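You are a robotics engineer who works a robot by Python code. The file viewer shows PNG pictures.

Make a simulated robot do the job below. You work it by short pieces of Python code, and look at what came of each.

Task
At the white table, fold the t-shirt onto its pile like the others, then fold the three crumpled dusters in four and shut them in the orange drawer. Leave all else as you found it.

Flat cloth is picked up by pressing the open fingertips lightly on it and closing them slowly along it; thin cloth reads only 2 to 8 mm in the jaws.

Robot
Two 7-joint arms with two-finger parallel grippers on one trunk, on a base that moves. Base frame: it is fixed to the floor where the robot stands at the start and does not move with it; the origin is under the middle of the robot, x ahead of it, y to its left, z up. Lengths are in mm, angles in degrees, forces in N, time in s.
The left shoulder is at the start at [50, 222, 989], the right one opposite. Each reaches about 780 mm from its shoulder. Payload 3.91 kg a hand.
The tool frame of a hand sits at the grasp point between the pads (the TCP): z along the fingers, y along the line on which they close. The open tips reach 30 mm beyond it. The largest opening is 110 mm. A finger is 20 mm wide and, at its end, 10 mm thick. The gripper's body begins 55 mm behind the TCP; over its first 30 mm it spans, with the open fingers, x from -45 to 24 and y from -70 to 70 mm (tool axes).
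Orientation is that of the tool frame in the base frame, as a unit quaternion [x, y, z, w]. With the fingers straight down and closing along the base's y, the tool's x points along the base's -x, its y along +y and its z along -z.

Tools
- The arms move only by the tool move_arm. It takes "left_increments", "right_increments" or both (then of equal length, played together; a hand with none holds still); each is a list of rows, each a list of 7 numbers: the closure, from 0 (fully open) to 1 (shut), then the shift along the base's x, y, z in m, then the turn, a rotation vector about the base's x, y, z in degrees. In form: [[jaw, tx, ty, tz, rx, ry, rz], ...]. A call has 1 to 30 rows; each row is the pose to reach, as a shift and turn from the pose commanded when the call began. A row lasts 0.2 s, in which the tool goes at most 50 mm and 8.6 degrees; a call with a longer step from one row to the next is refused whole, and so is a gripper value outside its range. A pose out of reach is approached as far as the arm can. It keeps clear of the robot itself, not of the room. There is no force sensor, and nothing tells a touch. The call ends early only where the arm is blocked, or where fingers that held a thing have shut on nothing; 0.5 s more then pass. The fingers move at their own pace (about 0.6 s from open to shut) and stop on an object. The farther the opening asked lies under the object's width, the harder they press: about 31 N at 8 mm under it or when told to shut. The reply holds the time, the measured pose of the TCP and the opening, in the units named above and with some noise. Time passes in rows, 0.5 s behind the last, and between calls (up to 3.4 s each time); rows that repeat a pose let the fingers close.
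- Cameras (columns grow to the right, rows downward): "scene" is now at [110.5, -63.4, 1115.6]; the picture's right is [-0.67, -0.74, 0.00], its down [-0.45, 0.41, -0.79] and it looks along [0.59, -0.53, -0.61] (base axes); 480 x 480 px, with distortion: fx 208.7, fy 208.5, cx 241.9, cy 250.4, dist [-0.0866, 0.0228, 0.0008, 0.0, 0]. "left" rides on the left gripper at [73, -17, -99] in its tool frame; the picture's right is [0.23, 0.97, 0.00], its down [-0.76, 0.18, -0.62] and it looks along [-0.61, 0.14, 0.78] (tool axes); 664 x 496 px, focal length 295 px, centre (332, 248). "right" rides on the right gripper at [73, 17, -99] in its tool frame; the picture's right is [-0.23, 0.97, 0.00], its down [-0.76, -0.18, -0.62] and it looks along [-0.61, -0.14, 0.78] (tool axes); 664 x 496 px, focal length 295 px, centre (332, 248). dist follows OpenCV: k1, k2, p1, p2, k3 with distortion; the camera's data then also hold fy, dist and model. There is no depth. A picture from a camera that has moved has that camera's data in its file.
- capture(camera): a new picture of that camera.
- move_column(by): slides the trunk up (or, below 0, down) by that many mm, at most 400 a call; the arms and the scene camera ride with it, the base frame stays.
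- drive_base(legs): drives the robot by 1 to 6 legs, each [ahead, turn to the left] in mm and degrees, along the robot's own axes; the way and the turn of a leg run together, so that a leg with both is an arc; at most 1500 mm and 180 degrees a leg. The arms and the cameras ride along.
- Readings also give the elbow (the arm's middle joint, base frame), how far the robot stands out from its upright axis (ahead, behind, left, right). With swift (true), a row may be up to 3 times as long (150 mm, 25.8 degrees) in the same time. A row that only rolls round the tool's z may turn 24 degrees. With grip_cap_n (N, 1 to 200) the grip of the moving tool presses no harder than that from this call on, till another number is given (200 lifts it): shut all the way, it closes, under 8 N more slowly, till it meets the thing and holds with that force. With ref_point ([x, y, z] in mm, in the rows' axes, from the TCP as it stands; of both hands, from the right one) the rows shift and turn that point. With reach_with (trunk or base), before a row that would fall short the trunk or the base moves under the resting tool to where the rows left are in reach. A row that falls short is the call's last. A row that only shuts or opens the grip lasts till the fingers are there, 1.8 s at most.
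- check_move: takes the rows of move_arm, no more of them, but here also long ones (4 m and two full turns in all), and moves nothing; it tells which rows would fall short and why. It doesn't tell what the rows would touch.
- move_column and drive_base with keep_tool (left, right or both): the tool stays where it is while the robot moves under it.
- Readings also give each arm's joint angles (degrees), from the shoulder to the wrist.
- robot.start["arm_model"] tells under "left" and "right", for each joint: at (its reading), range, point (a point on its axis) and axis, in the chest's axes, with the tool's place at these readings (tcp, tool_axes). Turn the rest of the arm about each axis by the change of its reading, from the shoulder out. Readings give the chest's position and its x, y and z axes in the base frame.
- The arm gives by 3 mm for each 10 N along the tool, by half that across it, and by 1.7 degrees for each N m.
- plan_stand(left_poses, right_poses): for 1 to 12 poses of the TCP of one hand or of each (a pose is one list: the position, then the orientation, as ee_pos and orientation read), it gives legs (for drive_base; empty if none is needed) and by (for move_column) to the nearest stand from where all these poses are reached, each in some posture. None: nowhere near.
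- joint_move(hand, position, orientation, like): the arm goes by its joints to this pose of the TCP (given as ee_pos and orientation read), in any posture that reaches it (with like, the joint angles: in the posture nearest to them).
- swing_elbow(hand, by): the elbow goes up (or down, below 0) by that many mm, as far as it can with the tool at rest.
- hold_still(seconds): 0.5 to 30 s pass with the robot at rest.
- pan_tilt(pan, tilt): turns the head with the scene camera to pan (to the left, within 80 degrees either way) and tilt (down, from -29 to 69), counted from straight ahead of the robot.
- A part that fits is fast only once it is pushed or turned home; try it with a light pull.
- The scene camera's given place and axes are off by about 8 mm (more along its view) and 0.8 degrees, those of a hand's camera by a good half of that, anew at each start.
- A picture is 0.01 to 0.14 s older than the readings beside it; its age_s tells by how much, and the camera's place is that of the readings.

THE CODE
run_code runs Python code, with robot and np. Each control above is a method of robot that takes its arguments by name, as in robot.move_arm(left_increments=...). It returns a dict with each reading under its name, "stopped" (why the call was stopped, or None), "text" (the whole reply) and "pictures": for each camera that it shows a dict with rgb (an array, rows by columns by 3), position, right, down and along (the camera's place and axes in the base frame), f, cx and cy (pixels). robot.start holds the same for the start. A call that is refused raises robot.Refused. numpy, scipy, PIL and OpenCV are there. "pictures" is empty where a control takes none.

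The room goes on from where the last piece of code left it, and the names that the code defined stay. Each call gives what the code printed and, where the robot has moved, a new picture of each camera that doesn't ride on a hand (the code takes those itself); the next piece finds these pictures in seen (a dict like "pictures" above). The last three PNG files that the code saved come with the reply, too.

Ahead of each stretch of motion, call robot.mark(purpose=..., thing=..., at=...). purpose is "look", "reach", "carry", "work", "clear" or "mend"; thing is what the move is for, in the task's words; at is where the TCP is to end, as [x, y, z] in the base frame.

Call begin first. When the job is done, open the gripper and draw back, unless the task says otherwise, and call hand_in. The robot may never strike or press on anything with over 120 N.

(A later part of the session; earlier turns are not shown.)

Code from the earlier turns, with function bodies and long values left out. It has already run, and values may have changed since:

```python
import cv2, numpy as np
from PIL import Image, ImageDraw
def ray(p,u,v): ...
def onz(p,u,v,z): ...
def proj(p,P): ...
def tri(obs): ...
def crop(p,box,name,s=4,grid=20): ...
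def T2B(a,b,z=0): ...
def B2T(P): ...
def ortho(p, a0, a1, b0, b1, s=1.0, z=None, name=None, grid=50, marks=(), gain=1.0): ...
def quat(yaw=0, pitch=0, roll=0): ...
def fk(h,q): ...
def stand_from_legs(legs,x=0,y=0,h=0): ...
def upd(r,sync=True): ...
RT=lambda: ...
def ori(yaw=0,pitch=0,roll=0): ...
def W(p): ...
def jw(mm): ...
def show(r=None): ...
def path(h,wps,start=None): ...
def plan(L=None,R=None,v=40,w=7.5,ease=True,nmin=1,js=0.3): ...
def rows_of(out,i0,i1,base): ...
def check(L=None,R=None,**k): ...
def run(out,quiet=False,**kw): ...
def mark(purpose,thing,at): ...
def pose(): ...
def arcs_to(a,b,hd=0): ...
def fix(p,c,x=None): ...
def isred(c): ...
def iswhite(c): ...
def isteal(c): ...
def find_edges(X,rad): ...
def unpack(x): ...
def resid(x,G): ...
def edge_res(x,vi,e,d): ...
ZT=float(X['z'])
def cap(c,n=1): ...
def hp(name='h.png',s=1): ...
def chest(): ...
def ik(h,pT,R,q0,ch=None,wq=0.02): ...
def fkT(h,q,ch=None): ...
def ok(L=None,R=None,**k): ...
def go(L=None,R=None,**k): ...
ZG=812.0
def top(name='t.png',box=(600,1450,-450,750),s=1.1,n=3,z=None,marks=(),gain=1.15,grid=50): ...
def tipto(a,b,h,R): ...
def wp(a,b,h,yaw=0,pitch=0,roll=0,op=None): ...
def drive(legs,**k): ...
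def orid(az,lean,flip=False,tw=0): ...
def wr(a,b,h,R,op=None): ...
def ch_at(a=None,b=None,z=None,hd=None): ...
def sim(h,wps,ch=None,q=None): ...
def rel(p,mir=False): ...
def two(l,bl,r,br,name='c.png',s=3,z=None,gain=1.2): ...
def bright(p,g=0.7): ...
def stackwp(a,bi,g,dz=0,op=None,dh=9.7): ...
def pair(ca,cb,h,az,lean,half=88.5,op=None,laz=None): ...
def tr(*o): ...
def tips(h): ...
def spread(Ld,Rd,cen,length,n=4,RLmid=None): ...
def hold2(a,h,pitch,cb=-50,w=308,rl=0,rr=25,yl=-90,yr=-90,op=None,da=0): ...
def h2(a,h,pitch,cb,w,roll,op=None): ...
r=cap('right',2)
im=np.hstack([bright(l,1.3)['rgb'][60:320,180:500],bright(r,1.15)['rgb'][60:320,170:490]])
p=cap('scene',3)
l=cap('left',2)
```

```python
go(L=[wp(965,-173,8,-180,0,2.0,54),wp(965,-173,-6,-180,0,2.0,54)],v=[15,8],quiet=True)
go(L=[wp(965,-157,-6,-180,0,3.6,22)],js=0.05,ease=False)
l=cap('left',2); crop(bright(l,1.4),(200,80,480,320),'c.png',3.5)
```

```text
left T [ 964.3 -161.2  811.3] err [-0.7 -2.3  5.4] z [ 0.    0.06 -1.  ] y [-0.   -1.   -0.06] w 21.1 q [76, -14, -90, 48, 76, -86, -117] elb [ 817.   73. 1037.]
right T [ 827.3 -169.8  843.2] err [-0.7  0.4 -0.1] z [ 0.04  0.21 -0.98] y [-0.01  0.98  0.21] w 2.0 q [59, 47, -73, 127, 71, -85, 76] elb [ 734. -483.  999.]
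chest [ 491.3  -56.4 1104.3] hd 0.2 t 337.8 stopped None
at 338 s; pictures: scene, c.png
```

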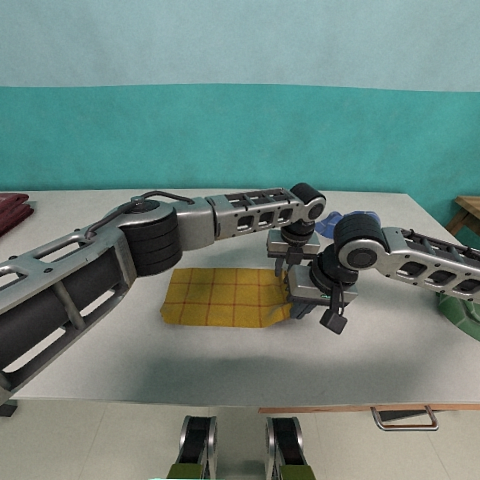

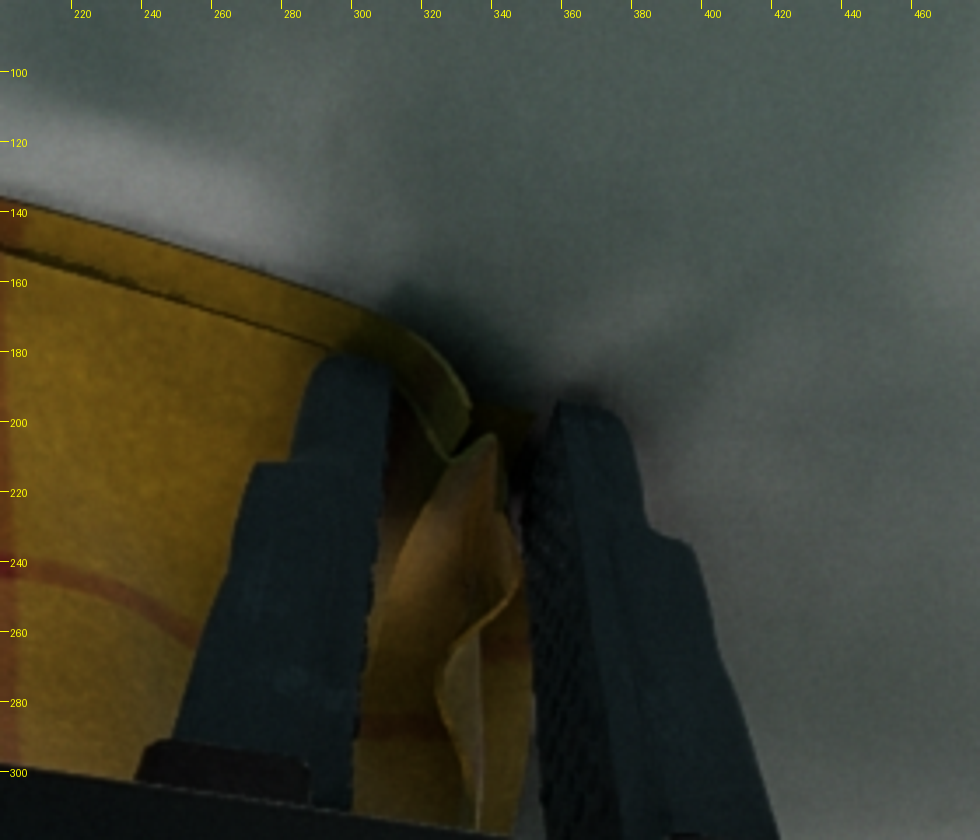

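```python
go(L=[wp(965,-147,-4,-180,0,7,0)],js=0.06,ease=False,quiet=True)
mark('work','yellow duster',[897,85,ZG+55])
def arc(phi,k,rad,bf=-29): return bf-rad*k*np.cos(np.radians(phi)), rad*k*np.sin(np.radians(phi))
Lw=[];Rw=[]
for phi,k,ro in [(14,0.99,10),(45,0.95,12)]:
    Lw.append(wp(967,*arc(phi,k,119),-180,2,ro)); Rw.append(wp(828,*arc(phi,k,146),0,3,ro))
go(L=Lw,R=Rw,v=25)
l=cap('left',2); r=cap('right',2)
im=np.hstack([bright(l,1.3)['rgb'][20:320,160:500],bright(r,1.15)['rgb'][20:320,170:510]]); Image.fromarray(im).resize((1360,600),Image.BICUBIC).save('c.png')
for rr in (-10,-5,0):
  try: ok([wp(968,-29,110,-180,2,0),wp(968,87,10,-180,2,-20)],[wp(827,-29,135,0,3,0),wp(827,114,10,0,3,rr)]); print(rr,'ok')
  except Exception as e: print(rr,str(e)[:400])
```

```text
left T [ 965.  -114.7  891. ] err [-1.   0.5 -0.3] z [ 0.04  0.2  -0.98] y [ 0.01 -0.98 -0.2 ] w 3.9 q [86, -8, -90, 61, 80, -99, -112] elb [ 834.  107. 1084.]
right T [ 826.5 -133.4  909.4] err [ 0.  -0.1  0. ] z [ 0.05  0.21 -0.98] y [-0.    0.98  0.21] w 2.0 q [68, 38, -69, 128, 79, -93, 85] elb [ 773. -449. 1021.]
chest [ 492.   -56.6 1103.8] hd 0.2 t 340.8 stopped None
-10 CHECK: right hand would fall short: row 9 (row 9: joint 2 at its end (1 is at the shoulder); short by 6.0 mm and 0.0 degrees; no clear posture reaches the last pose from here; it does with the tool turned by [6.0, -14.0, 2.0] degrees about the base axes; with reach_with the robot looks for a place from which the rows are in reach)
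-5 ok
0 ok
at 341 s; pictures: scene, c.png
```

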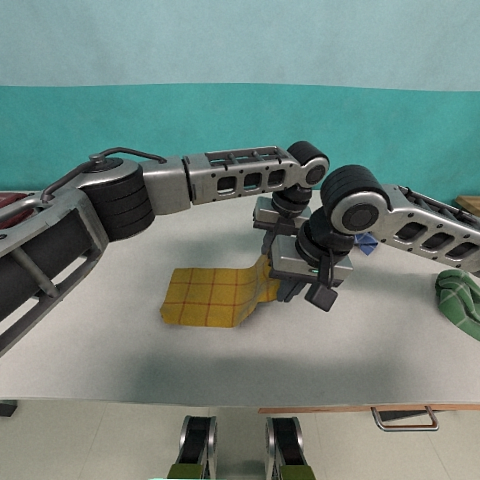

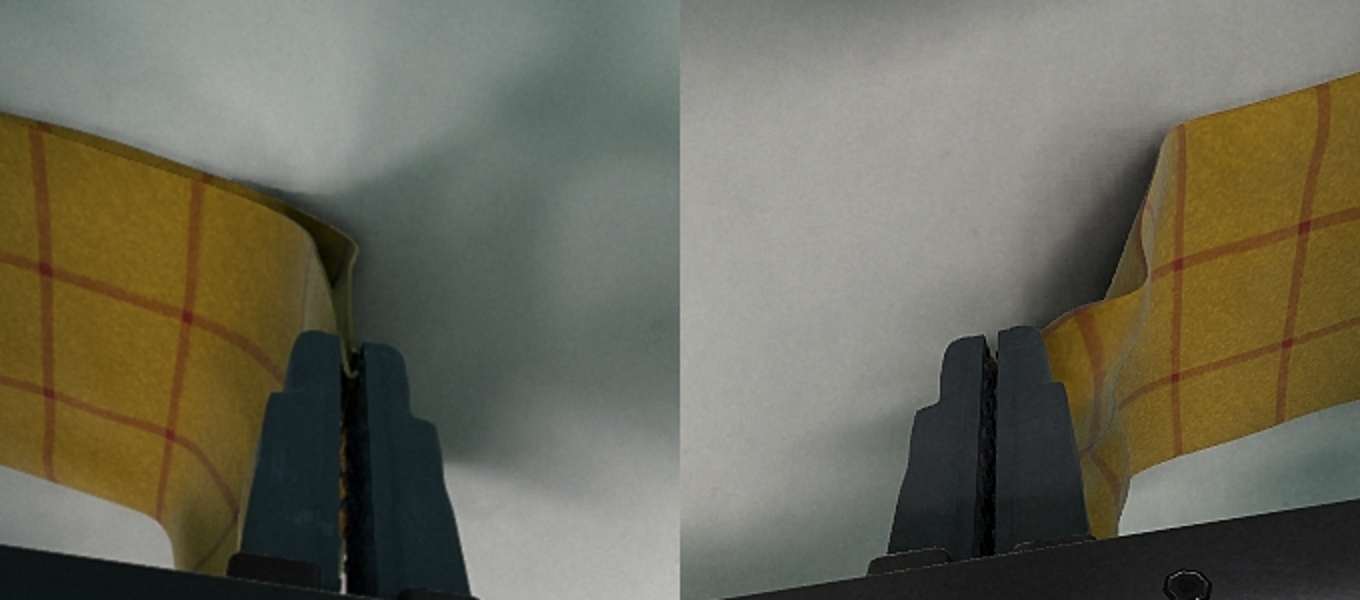

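```python
Lw=[];Rw=[]
for phi,k,rl,rr in [(70,0.92,8,8),(95,0.92,0,0),(125,0.93,-10,-3),(155,0.96,-18,-5)]:
    Lw.append(wp(968,*arc(phi,k,119),-180,2,rl)); Rw.append(wp(827,*arc(phi,k,146),0,3,rr))
go(L=Lw,R=Rw,v=30)
l=cap('left',2); r=cap('right',2)
two(l,(880,1020,-60,180),r,(780,920,-60,180),s=3,z=ZT+2,gain=1.3)
im=np.hstack([bright(l,1.3)['rgb'][0:320,130:550],bright(r,1.15)['rgb'][0:320,110:530]]); Image.fromarray(im).resize((1428,544),Image.BICUBIC).save('d.png')
```

```text
left T [966.5  84.  858.5] err [-0.5  0.2 -0.3] z [ 0.03 -0.31 -0.95] y [-0.01 -0.95  0.3 ] w 3.5 q [72, 43, -78, 95, 87, -76, -131] elb [ 763.  354. 1039.]
right T [825.8 101.3 871.3] err [0.3 0.6 0.2] z [ 0.06 -0.08 -0.99] y [ 0.01  1.   -0.08] w 2.0 q [81, -17, -90, 77, 78, -95, 95] elb [ 818. -171. 1062.]
chest [ 491.9  -56.5 1105.3] hd 0.2 t 343.3 stopped None
at 343 s; pictures: scene, b.png, c.png, d.png
```

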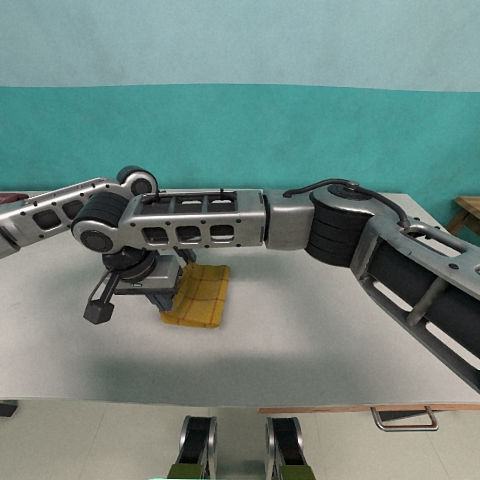

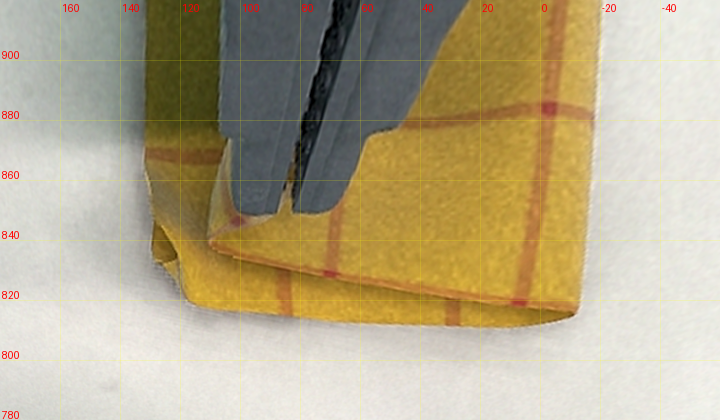

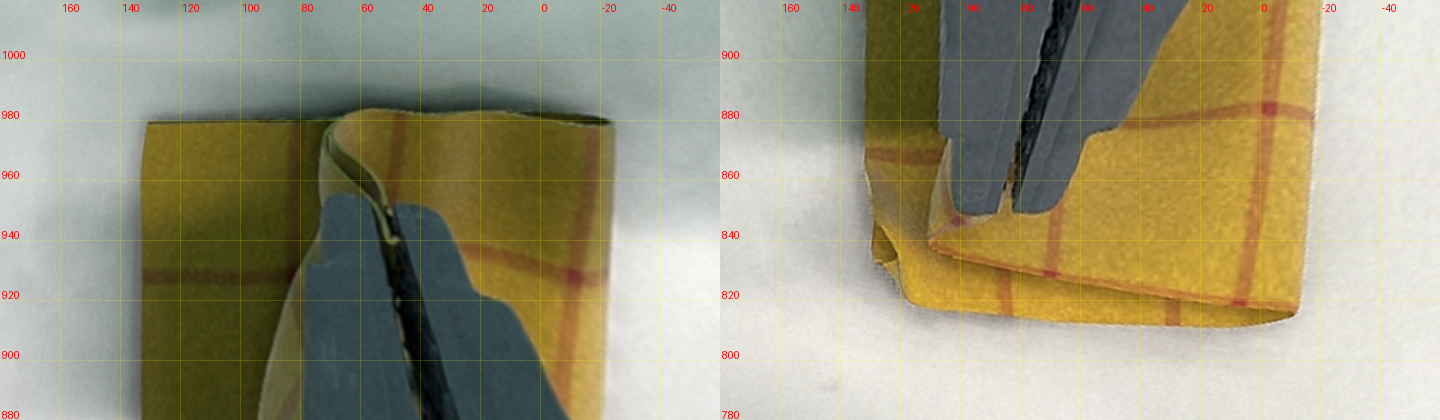

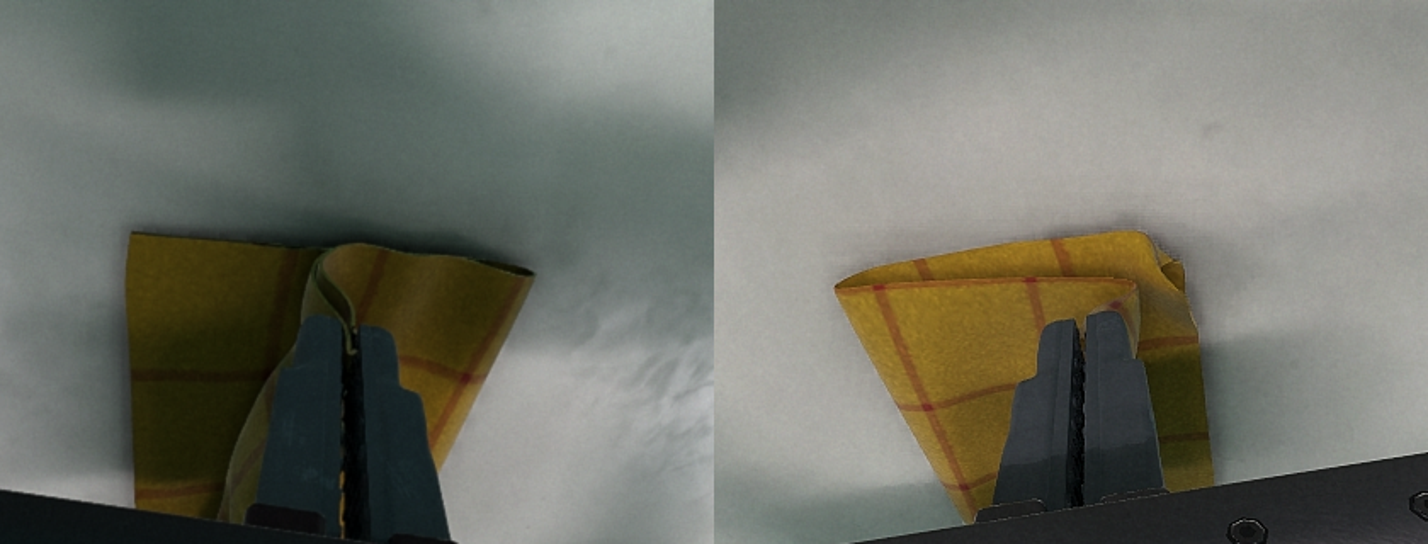

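```python
mark('work','yellow duster',[897,95,ZG+12])
P_=[((25,72,-10),(35,92,-3)),((-30,112,0),(-28,138,0)),((-55,102,5),(-58,126,5))]
go(L=[wp(968,x[0][0],x[0][1],-180,2,x[0][2]) for x in P_],R=[wp(826,x[1][0],x[1][1],0,3,x[1][2]) for x in P_],v=32,quiet=True)
P_=[((-12,100,-5),(-8,124,-3)),((40,54,-16),(55,66,-6)),((68,26,-22),(92,30,-6))]
go(L=[wp(968,x[0][0],x[0][1],-180,2,x[0][2]) for x in P_],R=[wp(825,x[1][0],x[1][1],0,3,x[1][2]) for x in P_],v=28)
l=cap('left',2); r=cap('right',2)
two(l,(880,1020,-60,180),r,(780,920,-60,180),s=3,z=ZT+3,gain=1.3)
```

```text
left T [966.4  79.9 834.7] err [-0.7  0.7 -1.1] z [ 0.03 -0.38 -0.93] y [-0.01 -0.93  0.38] w 3.5 q [68, 43, -76, 94, 88, -72, -134] elb [ 756.  356. 1021.]
right T [824.1  95.5 841.4] err [ 0.6  0.3 -0.4] z [ 0.05 -0.1  -0.99] y [ 0.01  1.   -0.1 ] w 2.0 q [79, -17, -94, 77, 78, -92, 95] elb [ 817. -174. 1050.]
chest [ 492.1  -56.6 1103.5] hd 0.2 t 347.6 stopped None
at 348 s; pictures: scene, a.png, b.png, c.png
```

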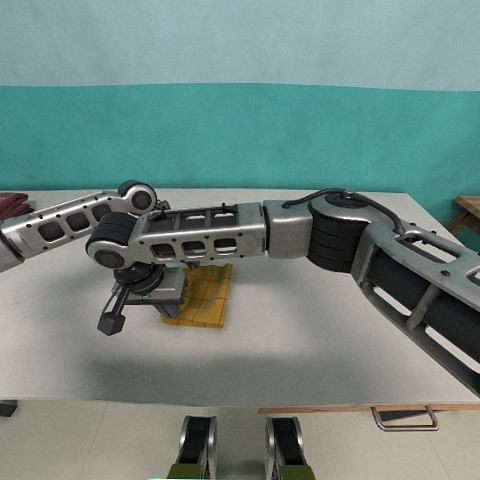

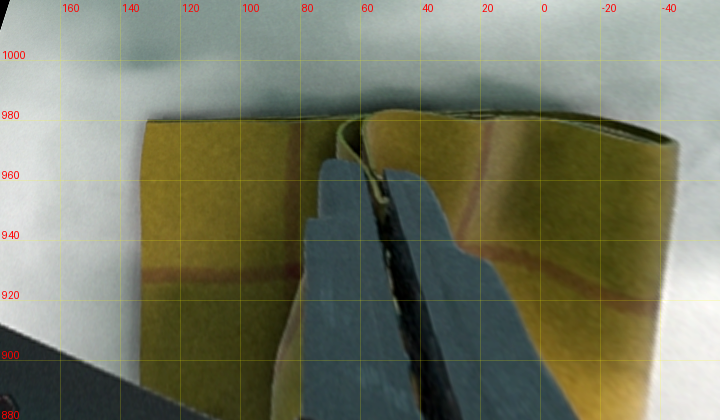

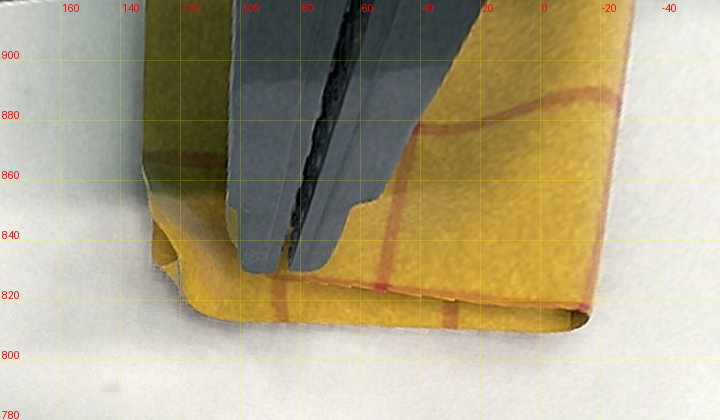

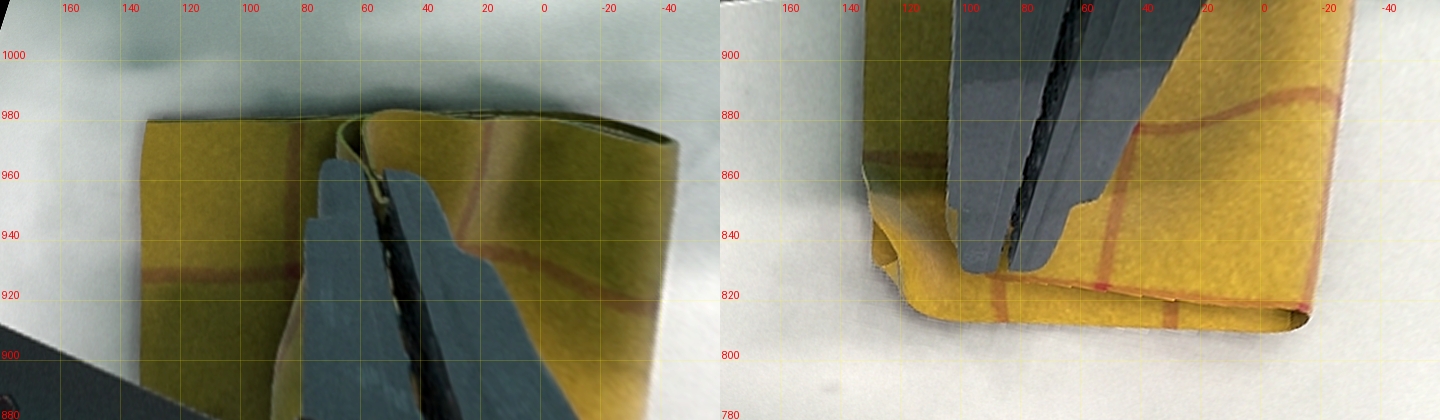

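```python
P_=[((10,75,-8),(25,85,-3)),((-45,100,3),(-50,118,4)),((-100,62,12),(-125,72,14))]
go(L=[wp(968,x[0][0],x[0][1],-180,2,x[0][2]) for x in P_],R=[wp(826,x[1][0],x[1][1],0,3,x[1][2]) for x in P_],v=36,quiet=True)
l=cap('left',2); r=cap('right',2)
two(l,(880,1020,-180,60),r,(780,920,-180,60),s=3,z=ZT+3,gain=1.3)
p=cap('scene',3); crop(bright(p,1.3),(150,240,320,340),'s.png',6)
```

```text
at 350 s; pictures: scene, b.png, c.png, s.png
```

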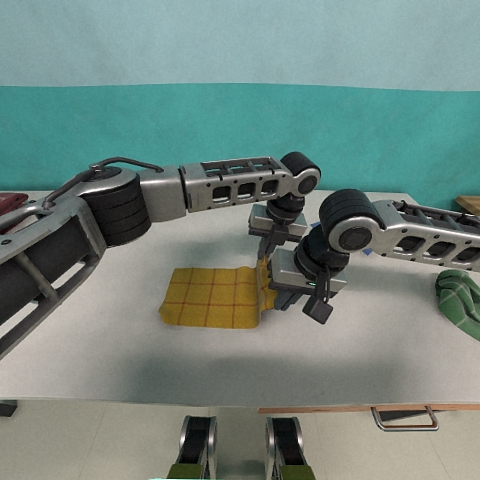

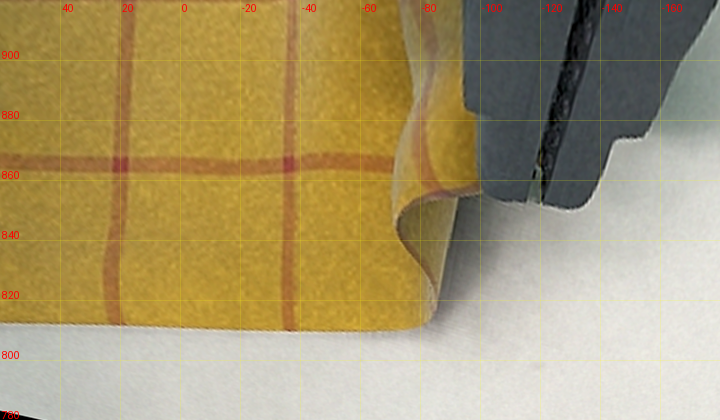

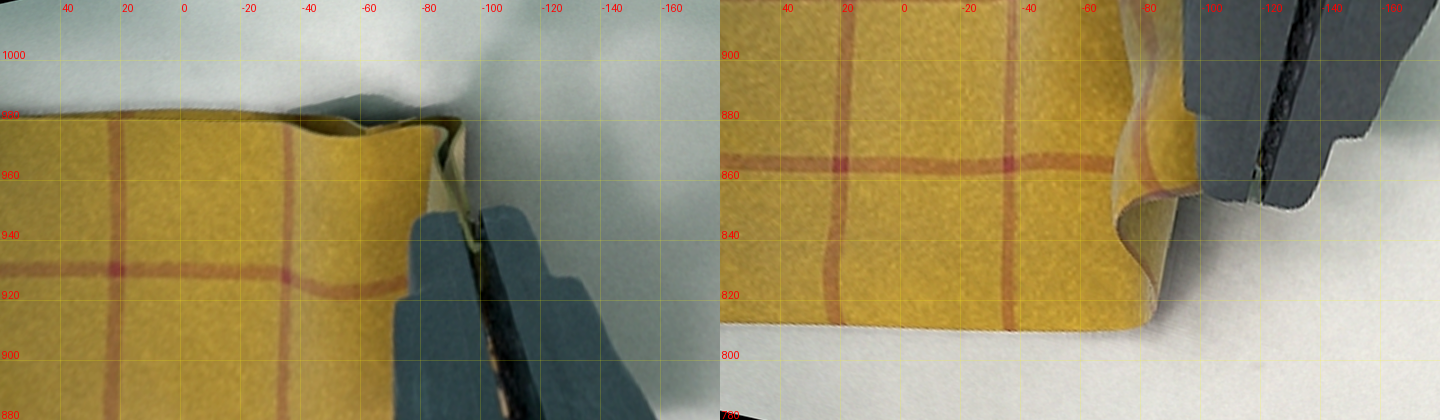

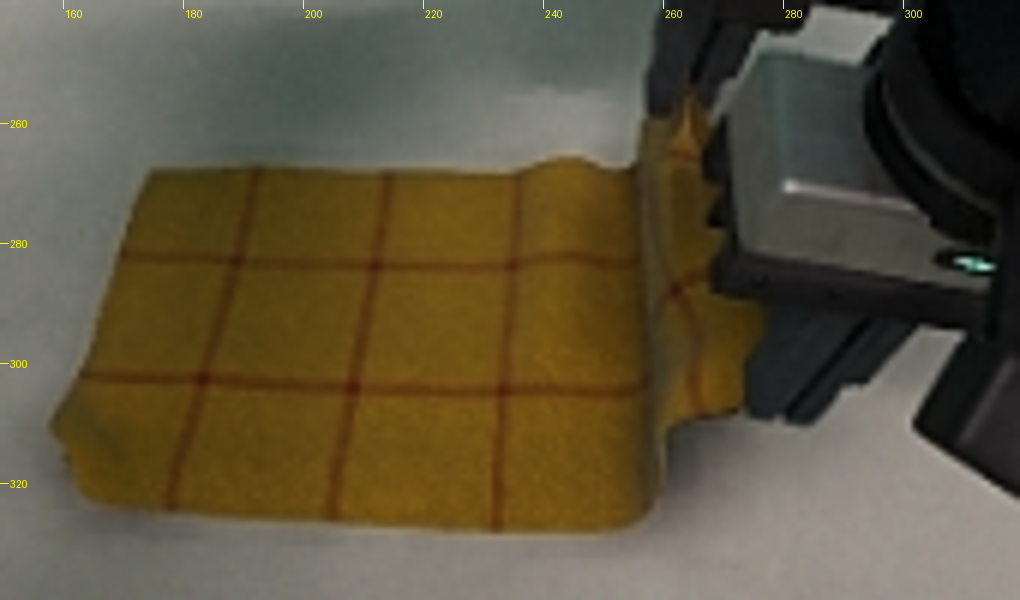

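```python
P_=[((-62,92,7),(-78,104,10)),((-34,108,0),(-36,128,3)),((5,84,-9),(18,86,-3)),((42,50,-17),(66,48,-6)),((68,26,-22),(94,24,-6))]
go(L=[wp(968,x[0][0],x[0][1],-180,2,x[0][2]) for x in P_],R=[wp(824,x[1][0],x[1][1],0,3,x[1][2]) for x in P_],v=28)
l=cap('left',2); r=cap('right',2)
two(l,(880,1020,-60,180),r,(780,920,-60,180),s=3,z=ZT+8,gain=1.3)
```

```text
left T [966.5  79.6 835.5] err [-0.6  0.4 -0.3] z [ 0.03 -0.38 -0.93] y [-0.01 -0.93  0.38] w 3.5 q [68, 43, -77, 94, 88, -71, -134] elb [ 756.  356. 1023.]
right T [823.1  97.  836.1] err [ 0.7 -0.1  0.3] z [ 0.06 -0.1  -0.99] y [ 0.01  0.99 -0.1 ] w 2.0 q [79, -17, -95, 76, 77, -92, 95] elb [ 816. -171. 1048.]
chest [ 492.1  -56.7 1103.1] hd 0.2 t 353.0 stopped None
at 353 s; pictures: scene, a.png, b.png, c.png
```

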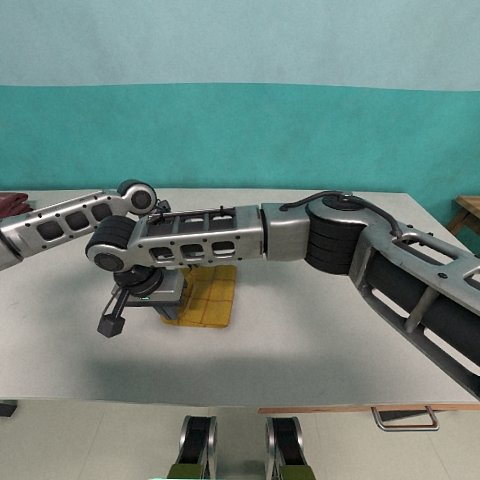

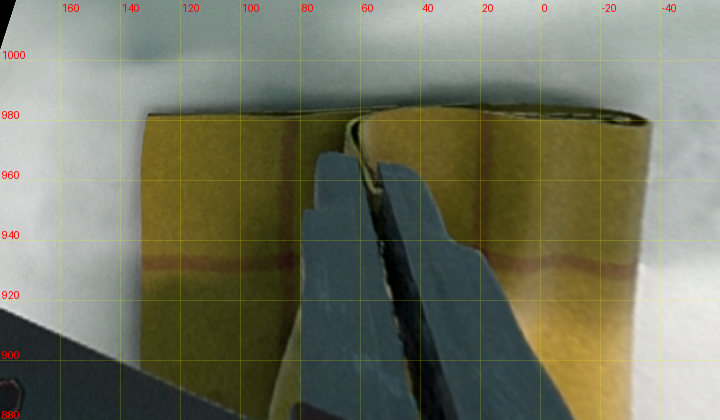

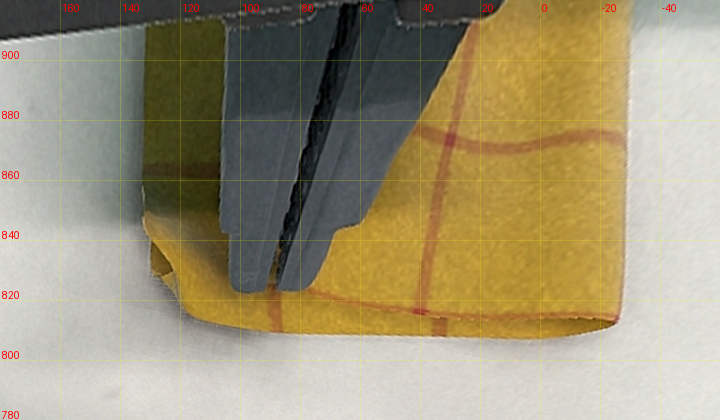

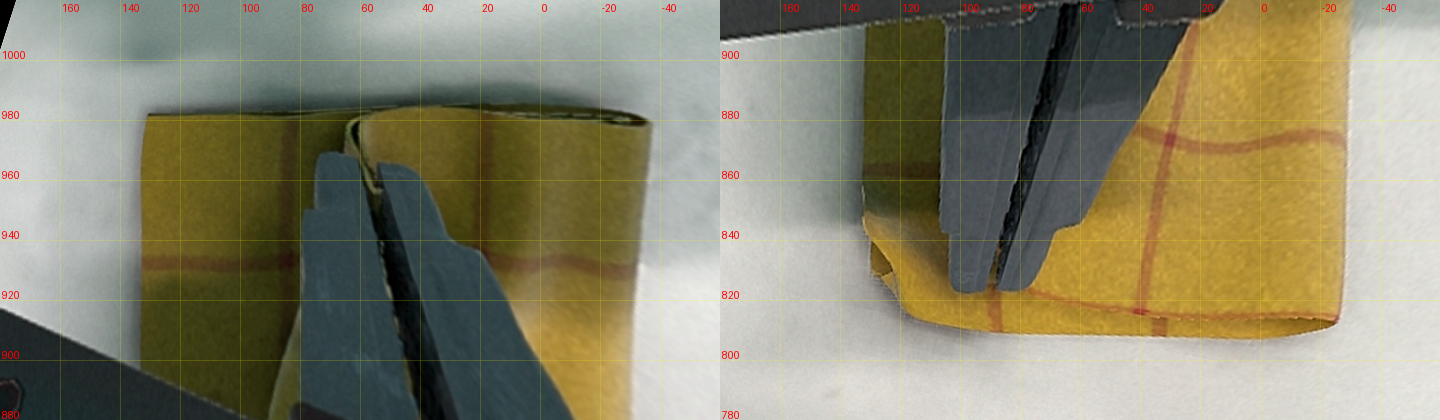

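```python
go(L=[wp(968,84,10,-180,2,-22)],R=[wp(821,110,12,0,3,-6)],v=15,ease=False,quiet=True)
mark('clear','yellow duster',[897,170,ZG+50])
go(L=[wp(968,104,13,-180,2,-8,34),wp(968,135,10.5,-180,2,5,34),wp(968,165,11,-180,2,8,34),wp(965,178,45,-170,2,8,34)],
   R=[wp(821,126,13,0,3,2,28),wp(821,146,12,0,3,8,28),wp(821,160,13,0,3,12,28),wp(821,160,50,0,3,14,28)],v=16,js=0.16)
l=cap('left',2); r=cap('right',2)
two(l,(860,1020,-60,180),r,(780,940,-60,180),s=3,z=ZT+6,gain=1.3)
```

```text
left T [963.6 173.7 856.6] err [-0.4 -0.2 -0.1] z [ 0.04  0.14 -0.99] y [ 0.18 -0.98 -0.13] w 33.9 q [79, 44, -86, 96, 75, -92, -118] elb [ 763.  361. 1061.]
right T [819.3 152.8 860.9] err [-0.1  0.  -0.2] z [ 0.05  0.24 -0.97] y [-0.01  0.97  0.24] w 28.1 q [76, -15, -88, 81, 72, -79, 95] elb [ 817. -182. 1035.]
chest [ 492.1  -56.7 1103.5] hd 0.2 t 356.1 stopped None
at 356 s; pictures: scene, a.png, b.png, c.png
```

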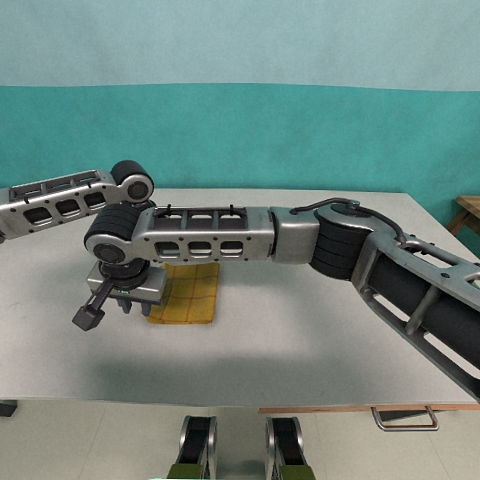

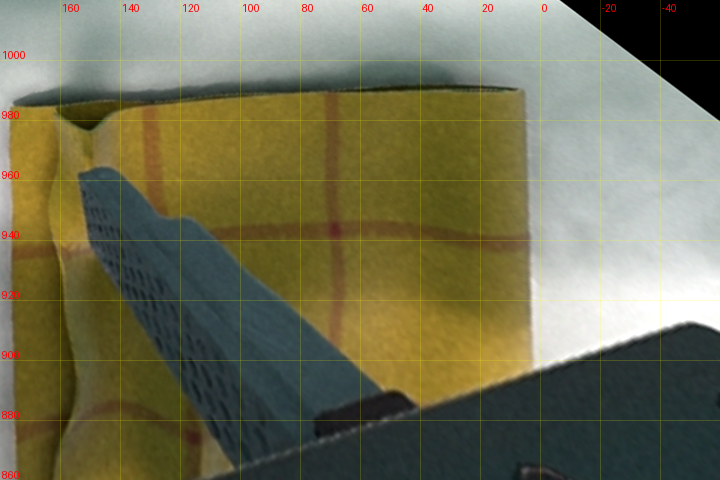

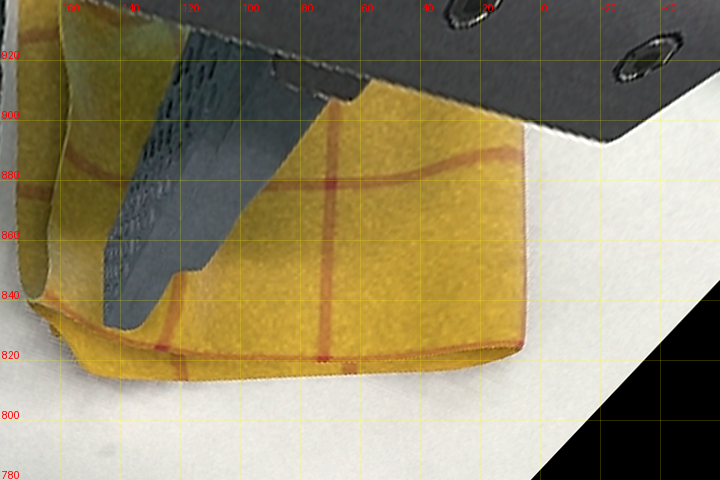

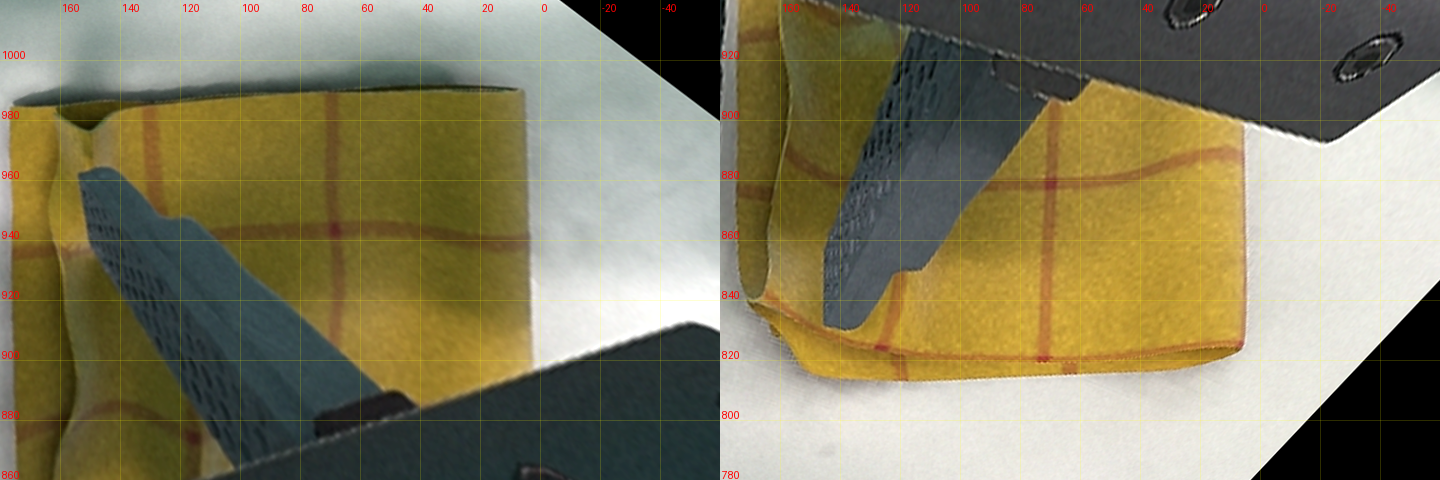

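```python
mark('reach','green duster',[820,-600,ZG+130])
go(R=[wp(822,60,90,0,3,8,32),wp(825,-200,130,-5,0,0,36),wp(825,-560,135,-15,0,-5,38)],v=46)
upd(robot.pan_tilt(pan=-12,tilt=45))
p=top(box=(780,1040,-30,250),s=3.4,n=5,gain=1.3,grid=20)
l,r=hp()
```

```text
left T [963.5 173.7 856.5] err [-0.4 -0.1 -0.2] z [ 0.04  0.14 -0.99] y [ 0.17 -0.98 -0.13] w 33.9 q [79, 44, -86, 96, 75, -92, -118] elb [ 763.  361. 1060.]
right T [ 824.2 -557.7  946.5] err [-0.8 -0.3 -0.4] z [-0.   -0.08 -1.  ] y [ 0.27  0.96 -0.08] w 37.1 q [77, 95, -72, 105, 88, -96, 26] elb [ 539. -577. 1110.]
chest [ 492.   -56.5 1102.5] hd 0.2 t 359.9 stopped None
at 361 s; pictures: scene, t.png, h.png
```

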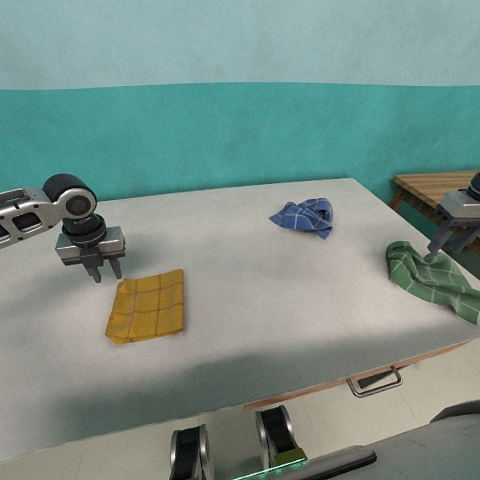

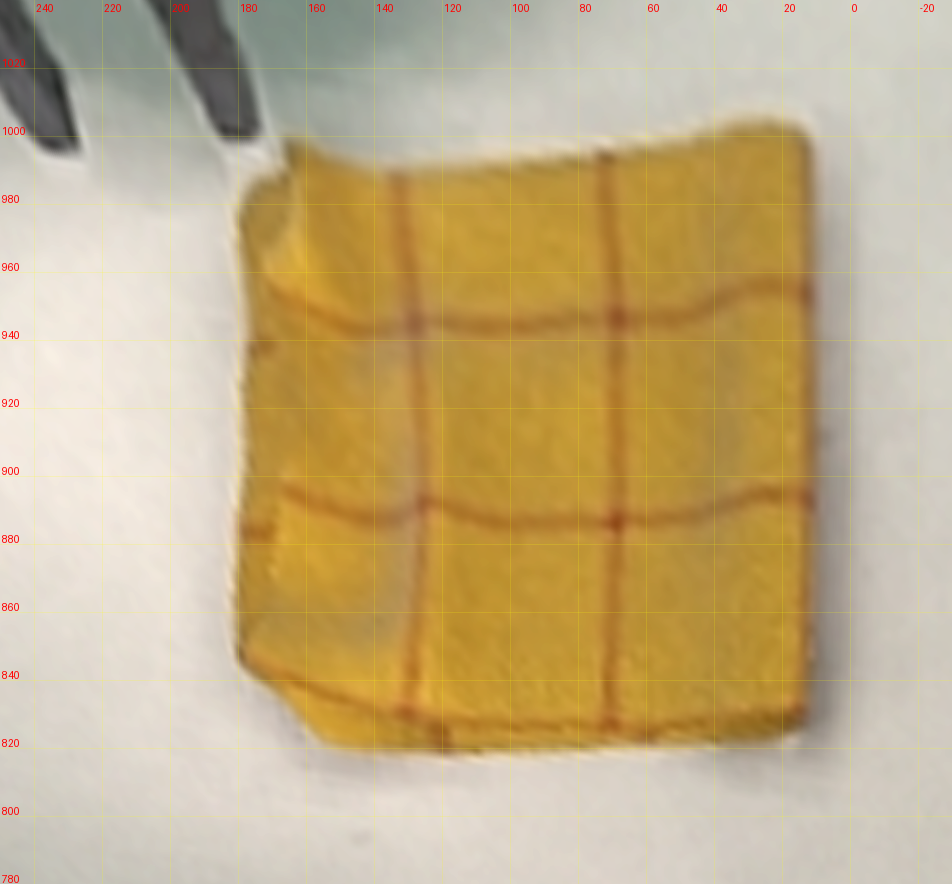

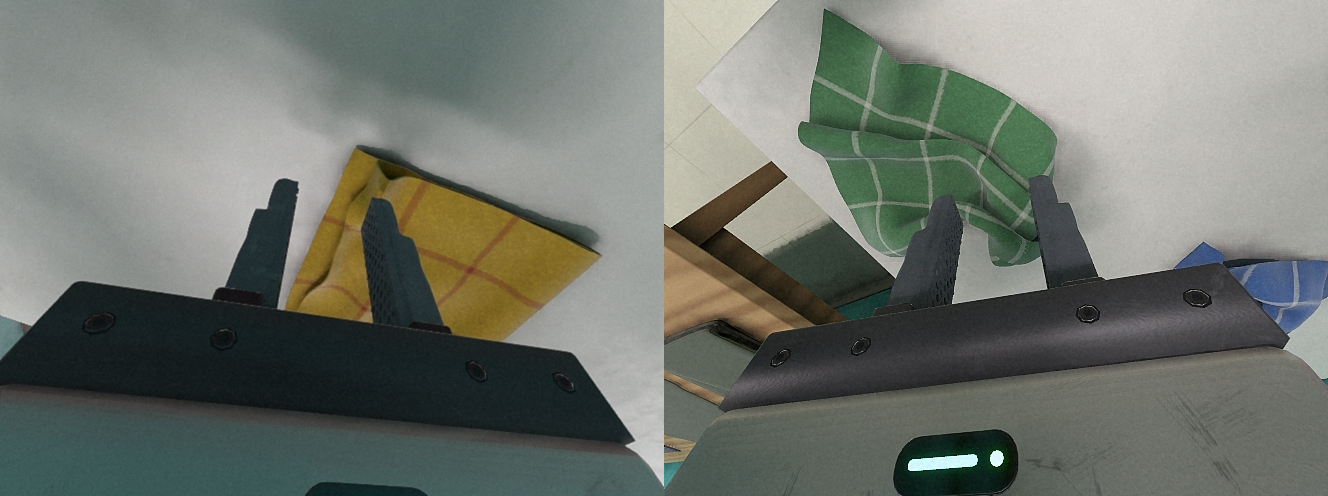

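```python
l=cap('left',3); crop(bright(l,1.7),(270,130,450,330),'c.png',5)
r=cap('right',3); p=cap('scene',3)
ortho(r,640,1000,-800,-480,2.8,z=ZT+2,name='d.png',grid=20,gain=1.2)
crop(bright(p,1.4),(370,225,480,335),'s.png',8)
```

```text
at 361 s; pictures: c.png, d.png, s.png
```

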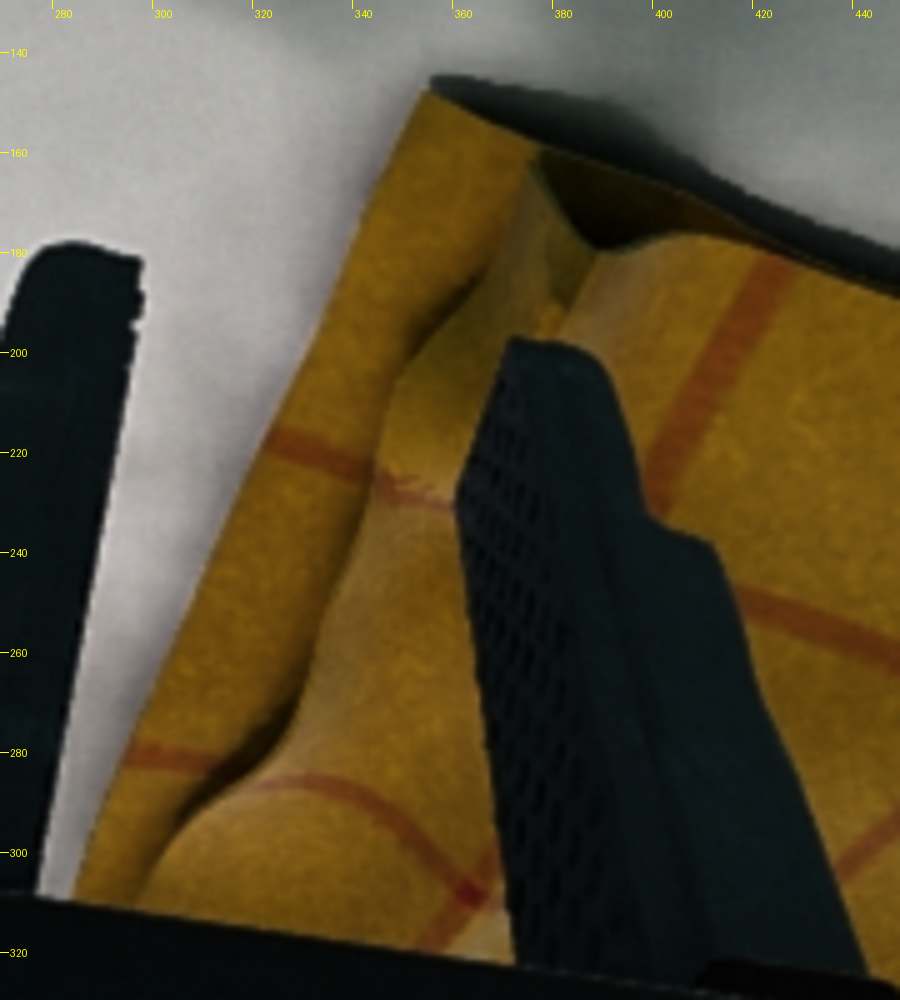

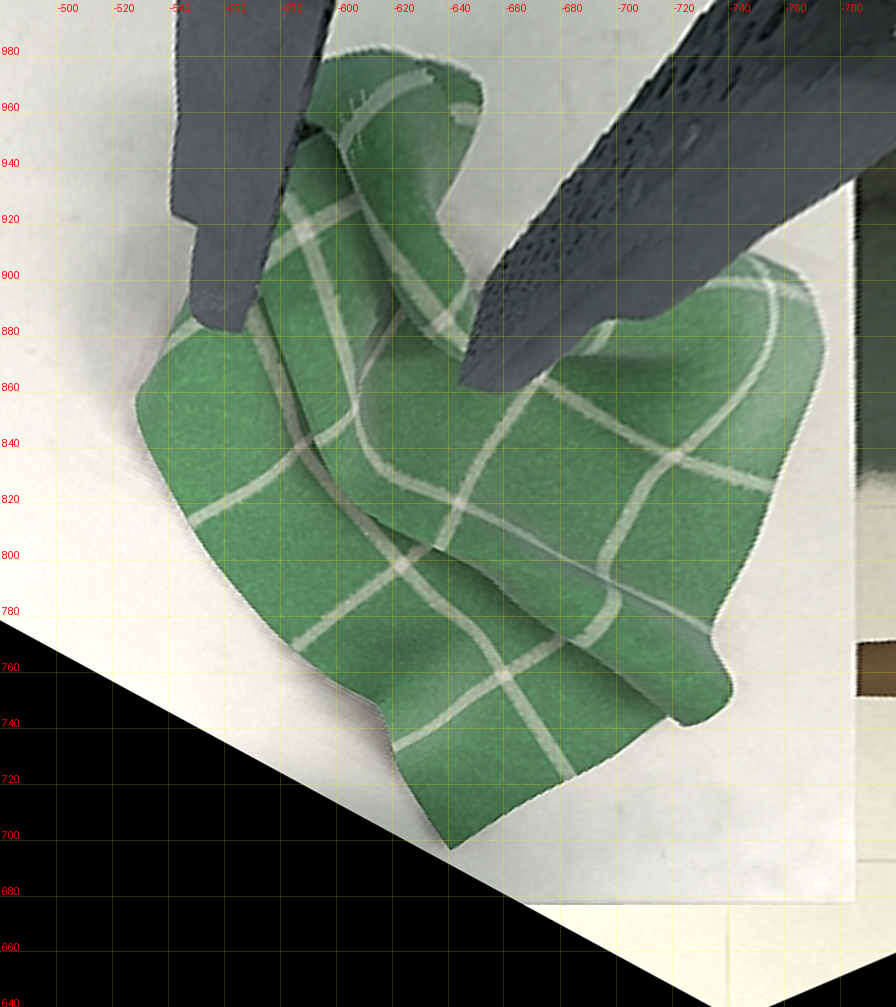

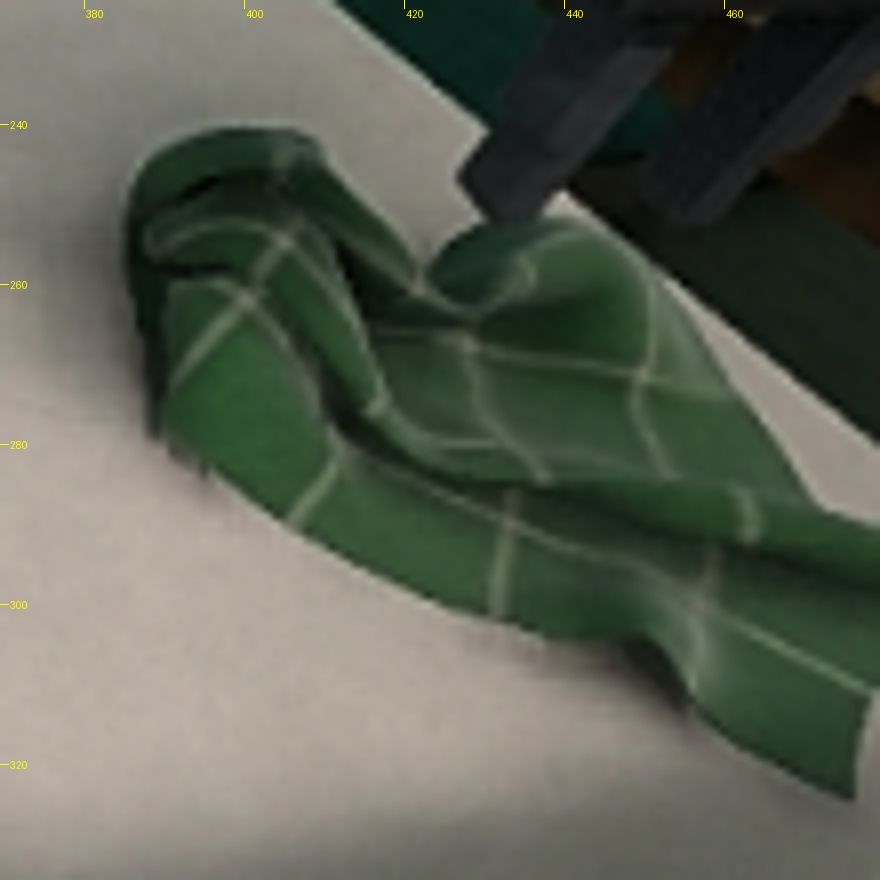

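```python
tr((r,162,9),(p,476,324.5))
mark('reach','green duster',[713,-645,ZG+35])
go(L=[wp(935,160,65,-125,1,4,50),wp(890,122,45,-65,0,0,70),wp(885,116,22,-55,0,0,70)],R=[wp(790,-590,125,-50,0,-3,38),wp(725,-640,70,-98,0,0,38),wp(713,-645,35,-104,0,0,38)],v=[35,35,20],w=8.3)
r=cap('right',2); ortho(r,660,800,-720,-570,6,z=ZT+1,name='d.png',grid=20,gain=1.3)
```

```text
[ 697. -640.    3.] [[-1.3, -0.8], [-0.5, -0.2]]
left T [885.2 115.8 834. ] err [ 0.2 -0.2  0. ] z [-0. -0. -1.] y [ 0.82  0.58 -0.  ] w 69.8 q [68, 46, -79, 113, 74, -91, 10] elb [ 745.  368. 1023.]
right T [ 713.8 -645.1  847.3] err [ 0.8 -0.1  0.3] z [-0.  0. -1.] y [ 0.97 -0.24 -0.  ] w 37.1 q [78, 112, -95, 99, 92, -73, 90] elb [ 451. -562. 1121.]
chest [ 492.1  -56.6 1103. ] hd 0.2 t 364.6 stopped None
at 365 s; pictures: scene, d.png
```

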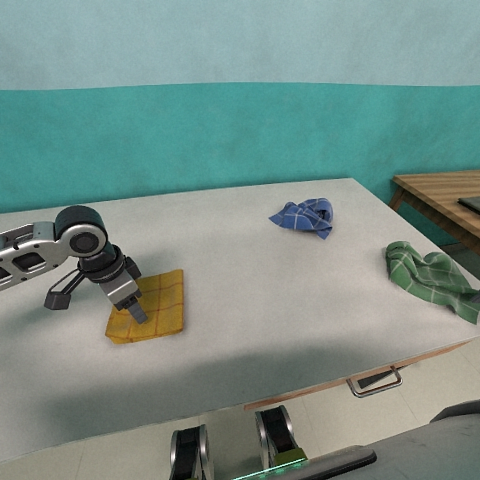

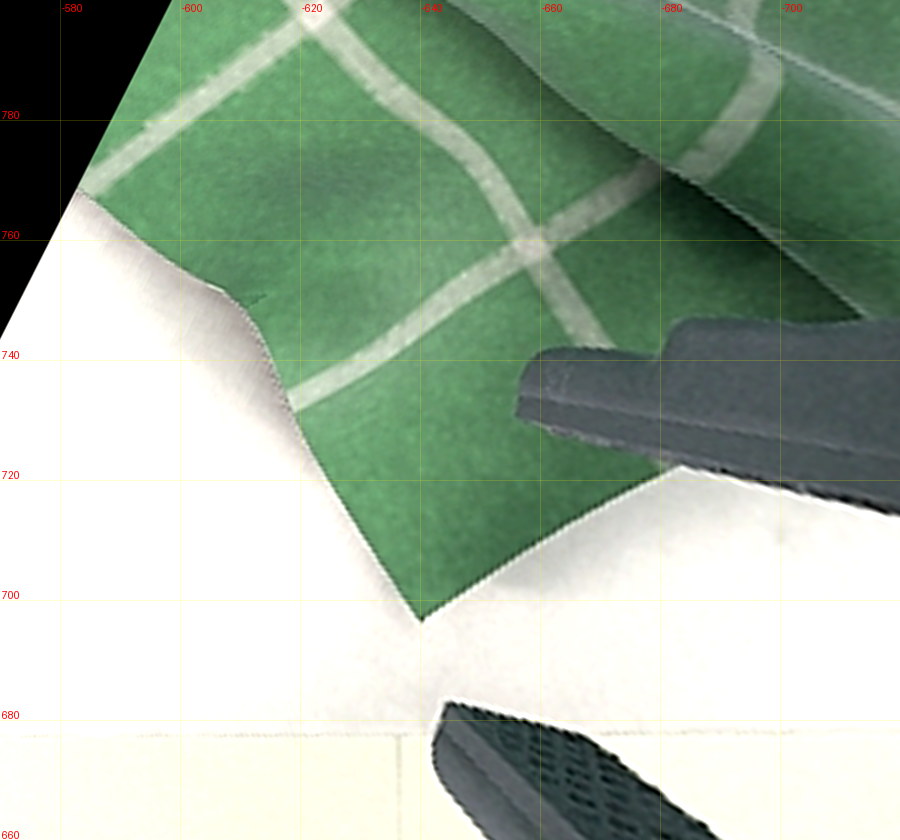

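```python
mark('reach','green duster',[711,-644,ZG-3])
go(L=[wp(885,116,10,-55,0,0,70),wp(885,116,1.0,-55,0,0,70)],R=[wp(711.5,-643.7,10,-104,0,0,38),wp(711.5,-643.7,-3.5,-104,0,0,38)],v=[20,8],quiet=True)
mark('carry','yellow duster',[775,285,ZG+1])
go(L=[wp(775,285,1.0,-55,0,0,70)],R=[wp(711.5,-643.7,-3.5,-104,0,0,0)],v=26,js=0.06)
r=cap('right',2); crop(bright(r,1.2),(170,60,490,320),'c.png',3)
```

```text
left T [775.9 285.1 814.2] err [0.9 0.1 1.2] z [ 0. -0. -1.] y [0.82 0.57 0.  ] w 69.8 q [56, 88, -79, 131, 74, -74, -11] elb [ 565.  463. 1091.]
right T [ 713.1 -644.1  811.3] err [ 1.6 -0.4  2.8] z [ 0. -0. -1.] y [ 0.97 -0.24  0.  ] w 2.0 q [76, 110, -101, 98, 92, -65, 91] elb [ 462. -565. 1120.]
chest [ 491.8  -56.1 1103.1] hd 0.2 t 368.0 stopped None
at 368 s; pictures: scene, c.png
```

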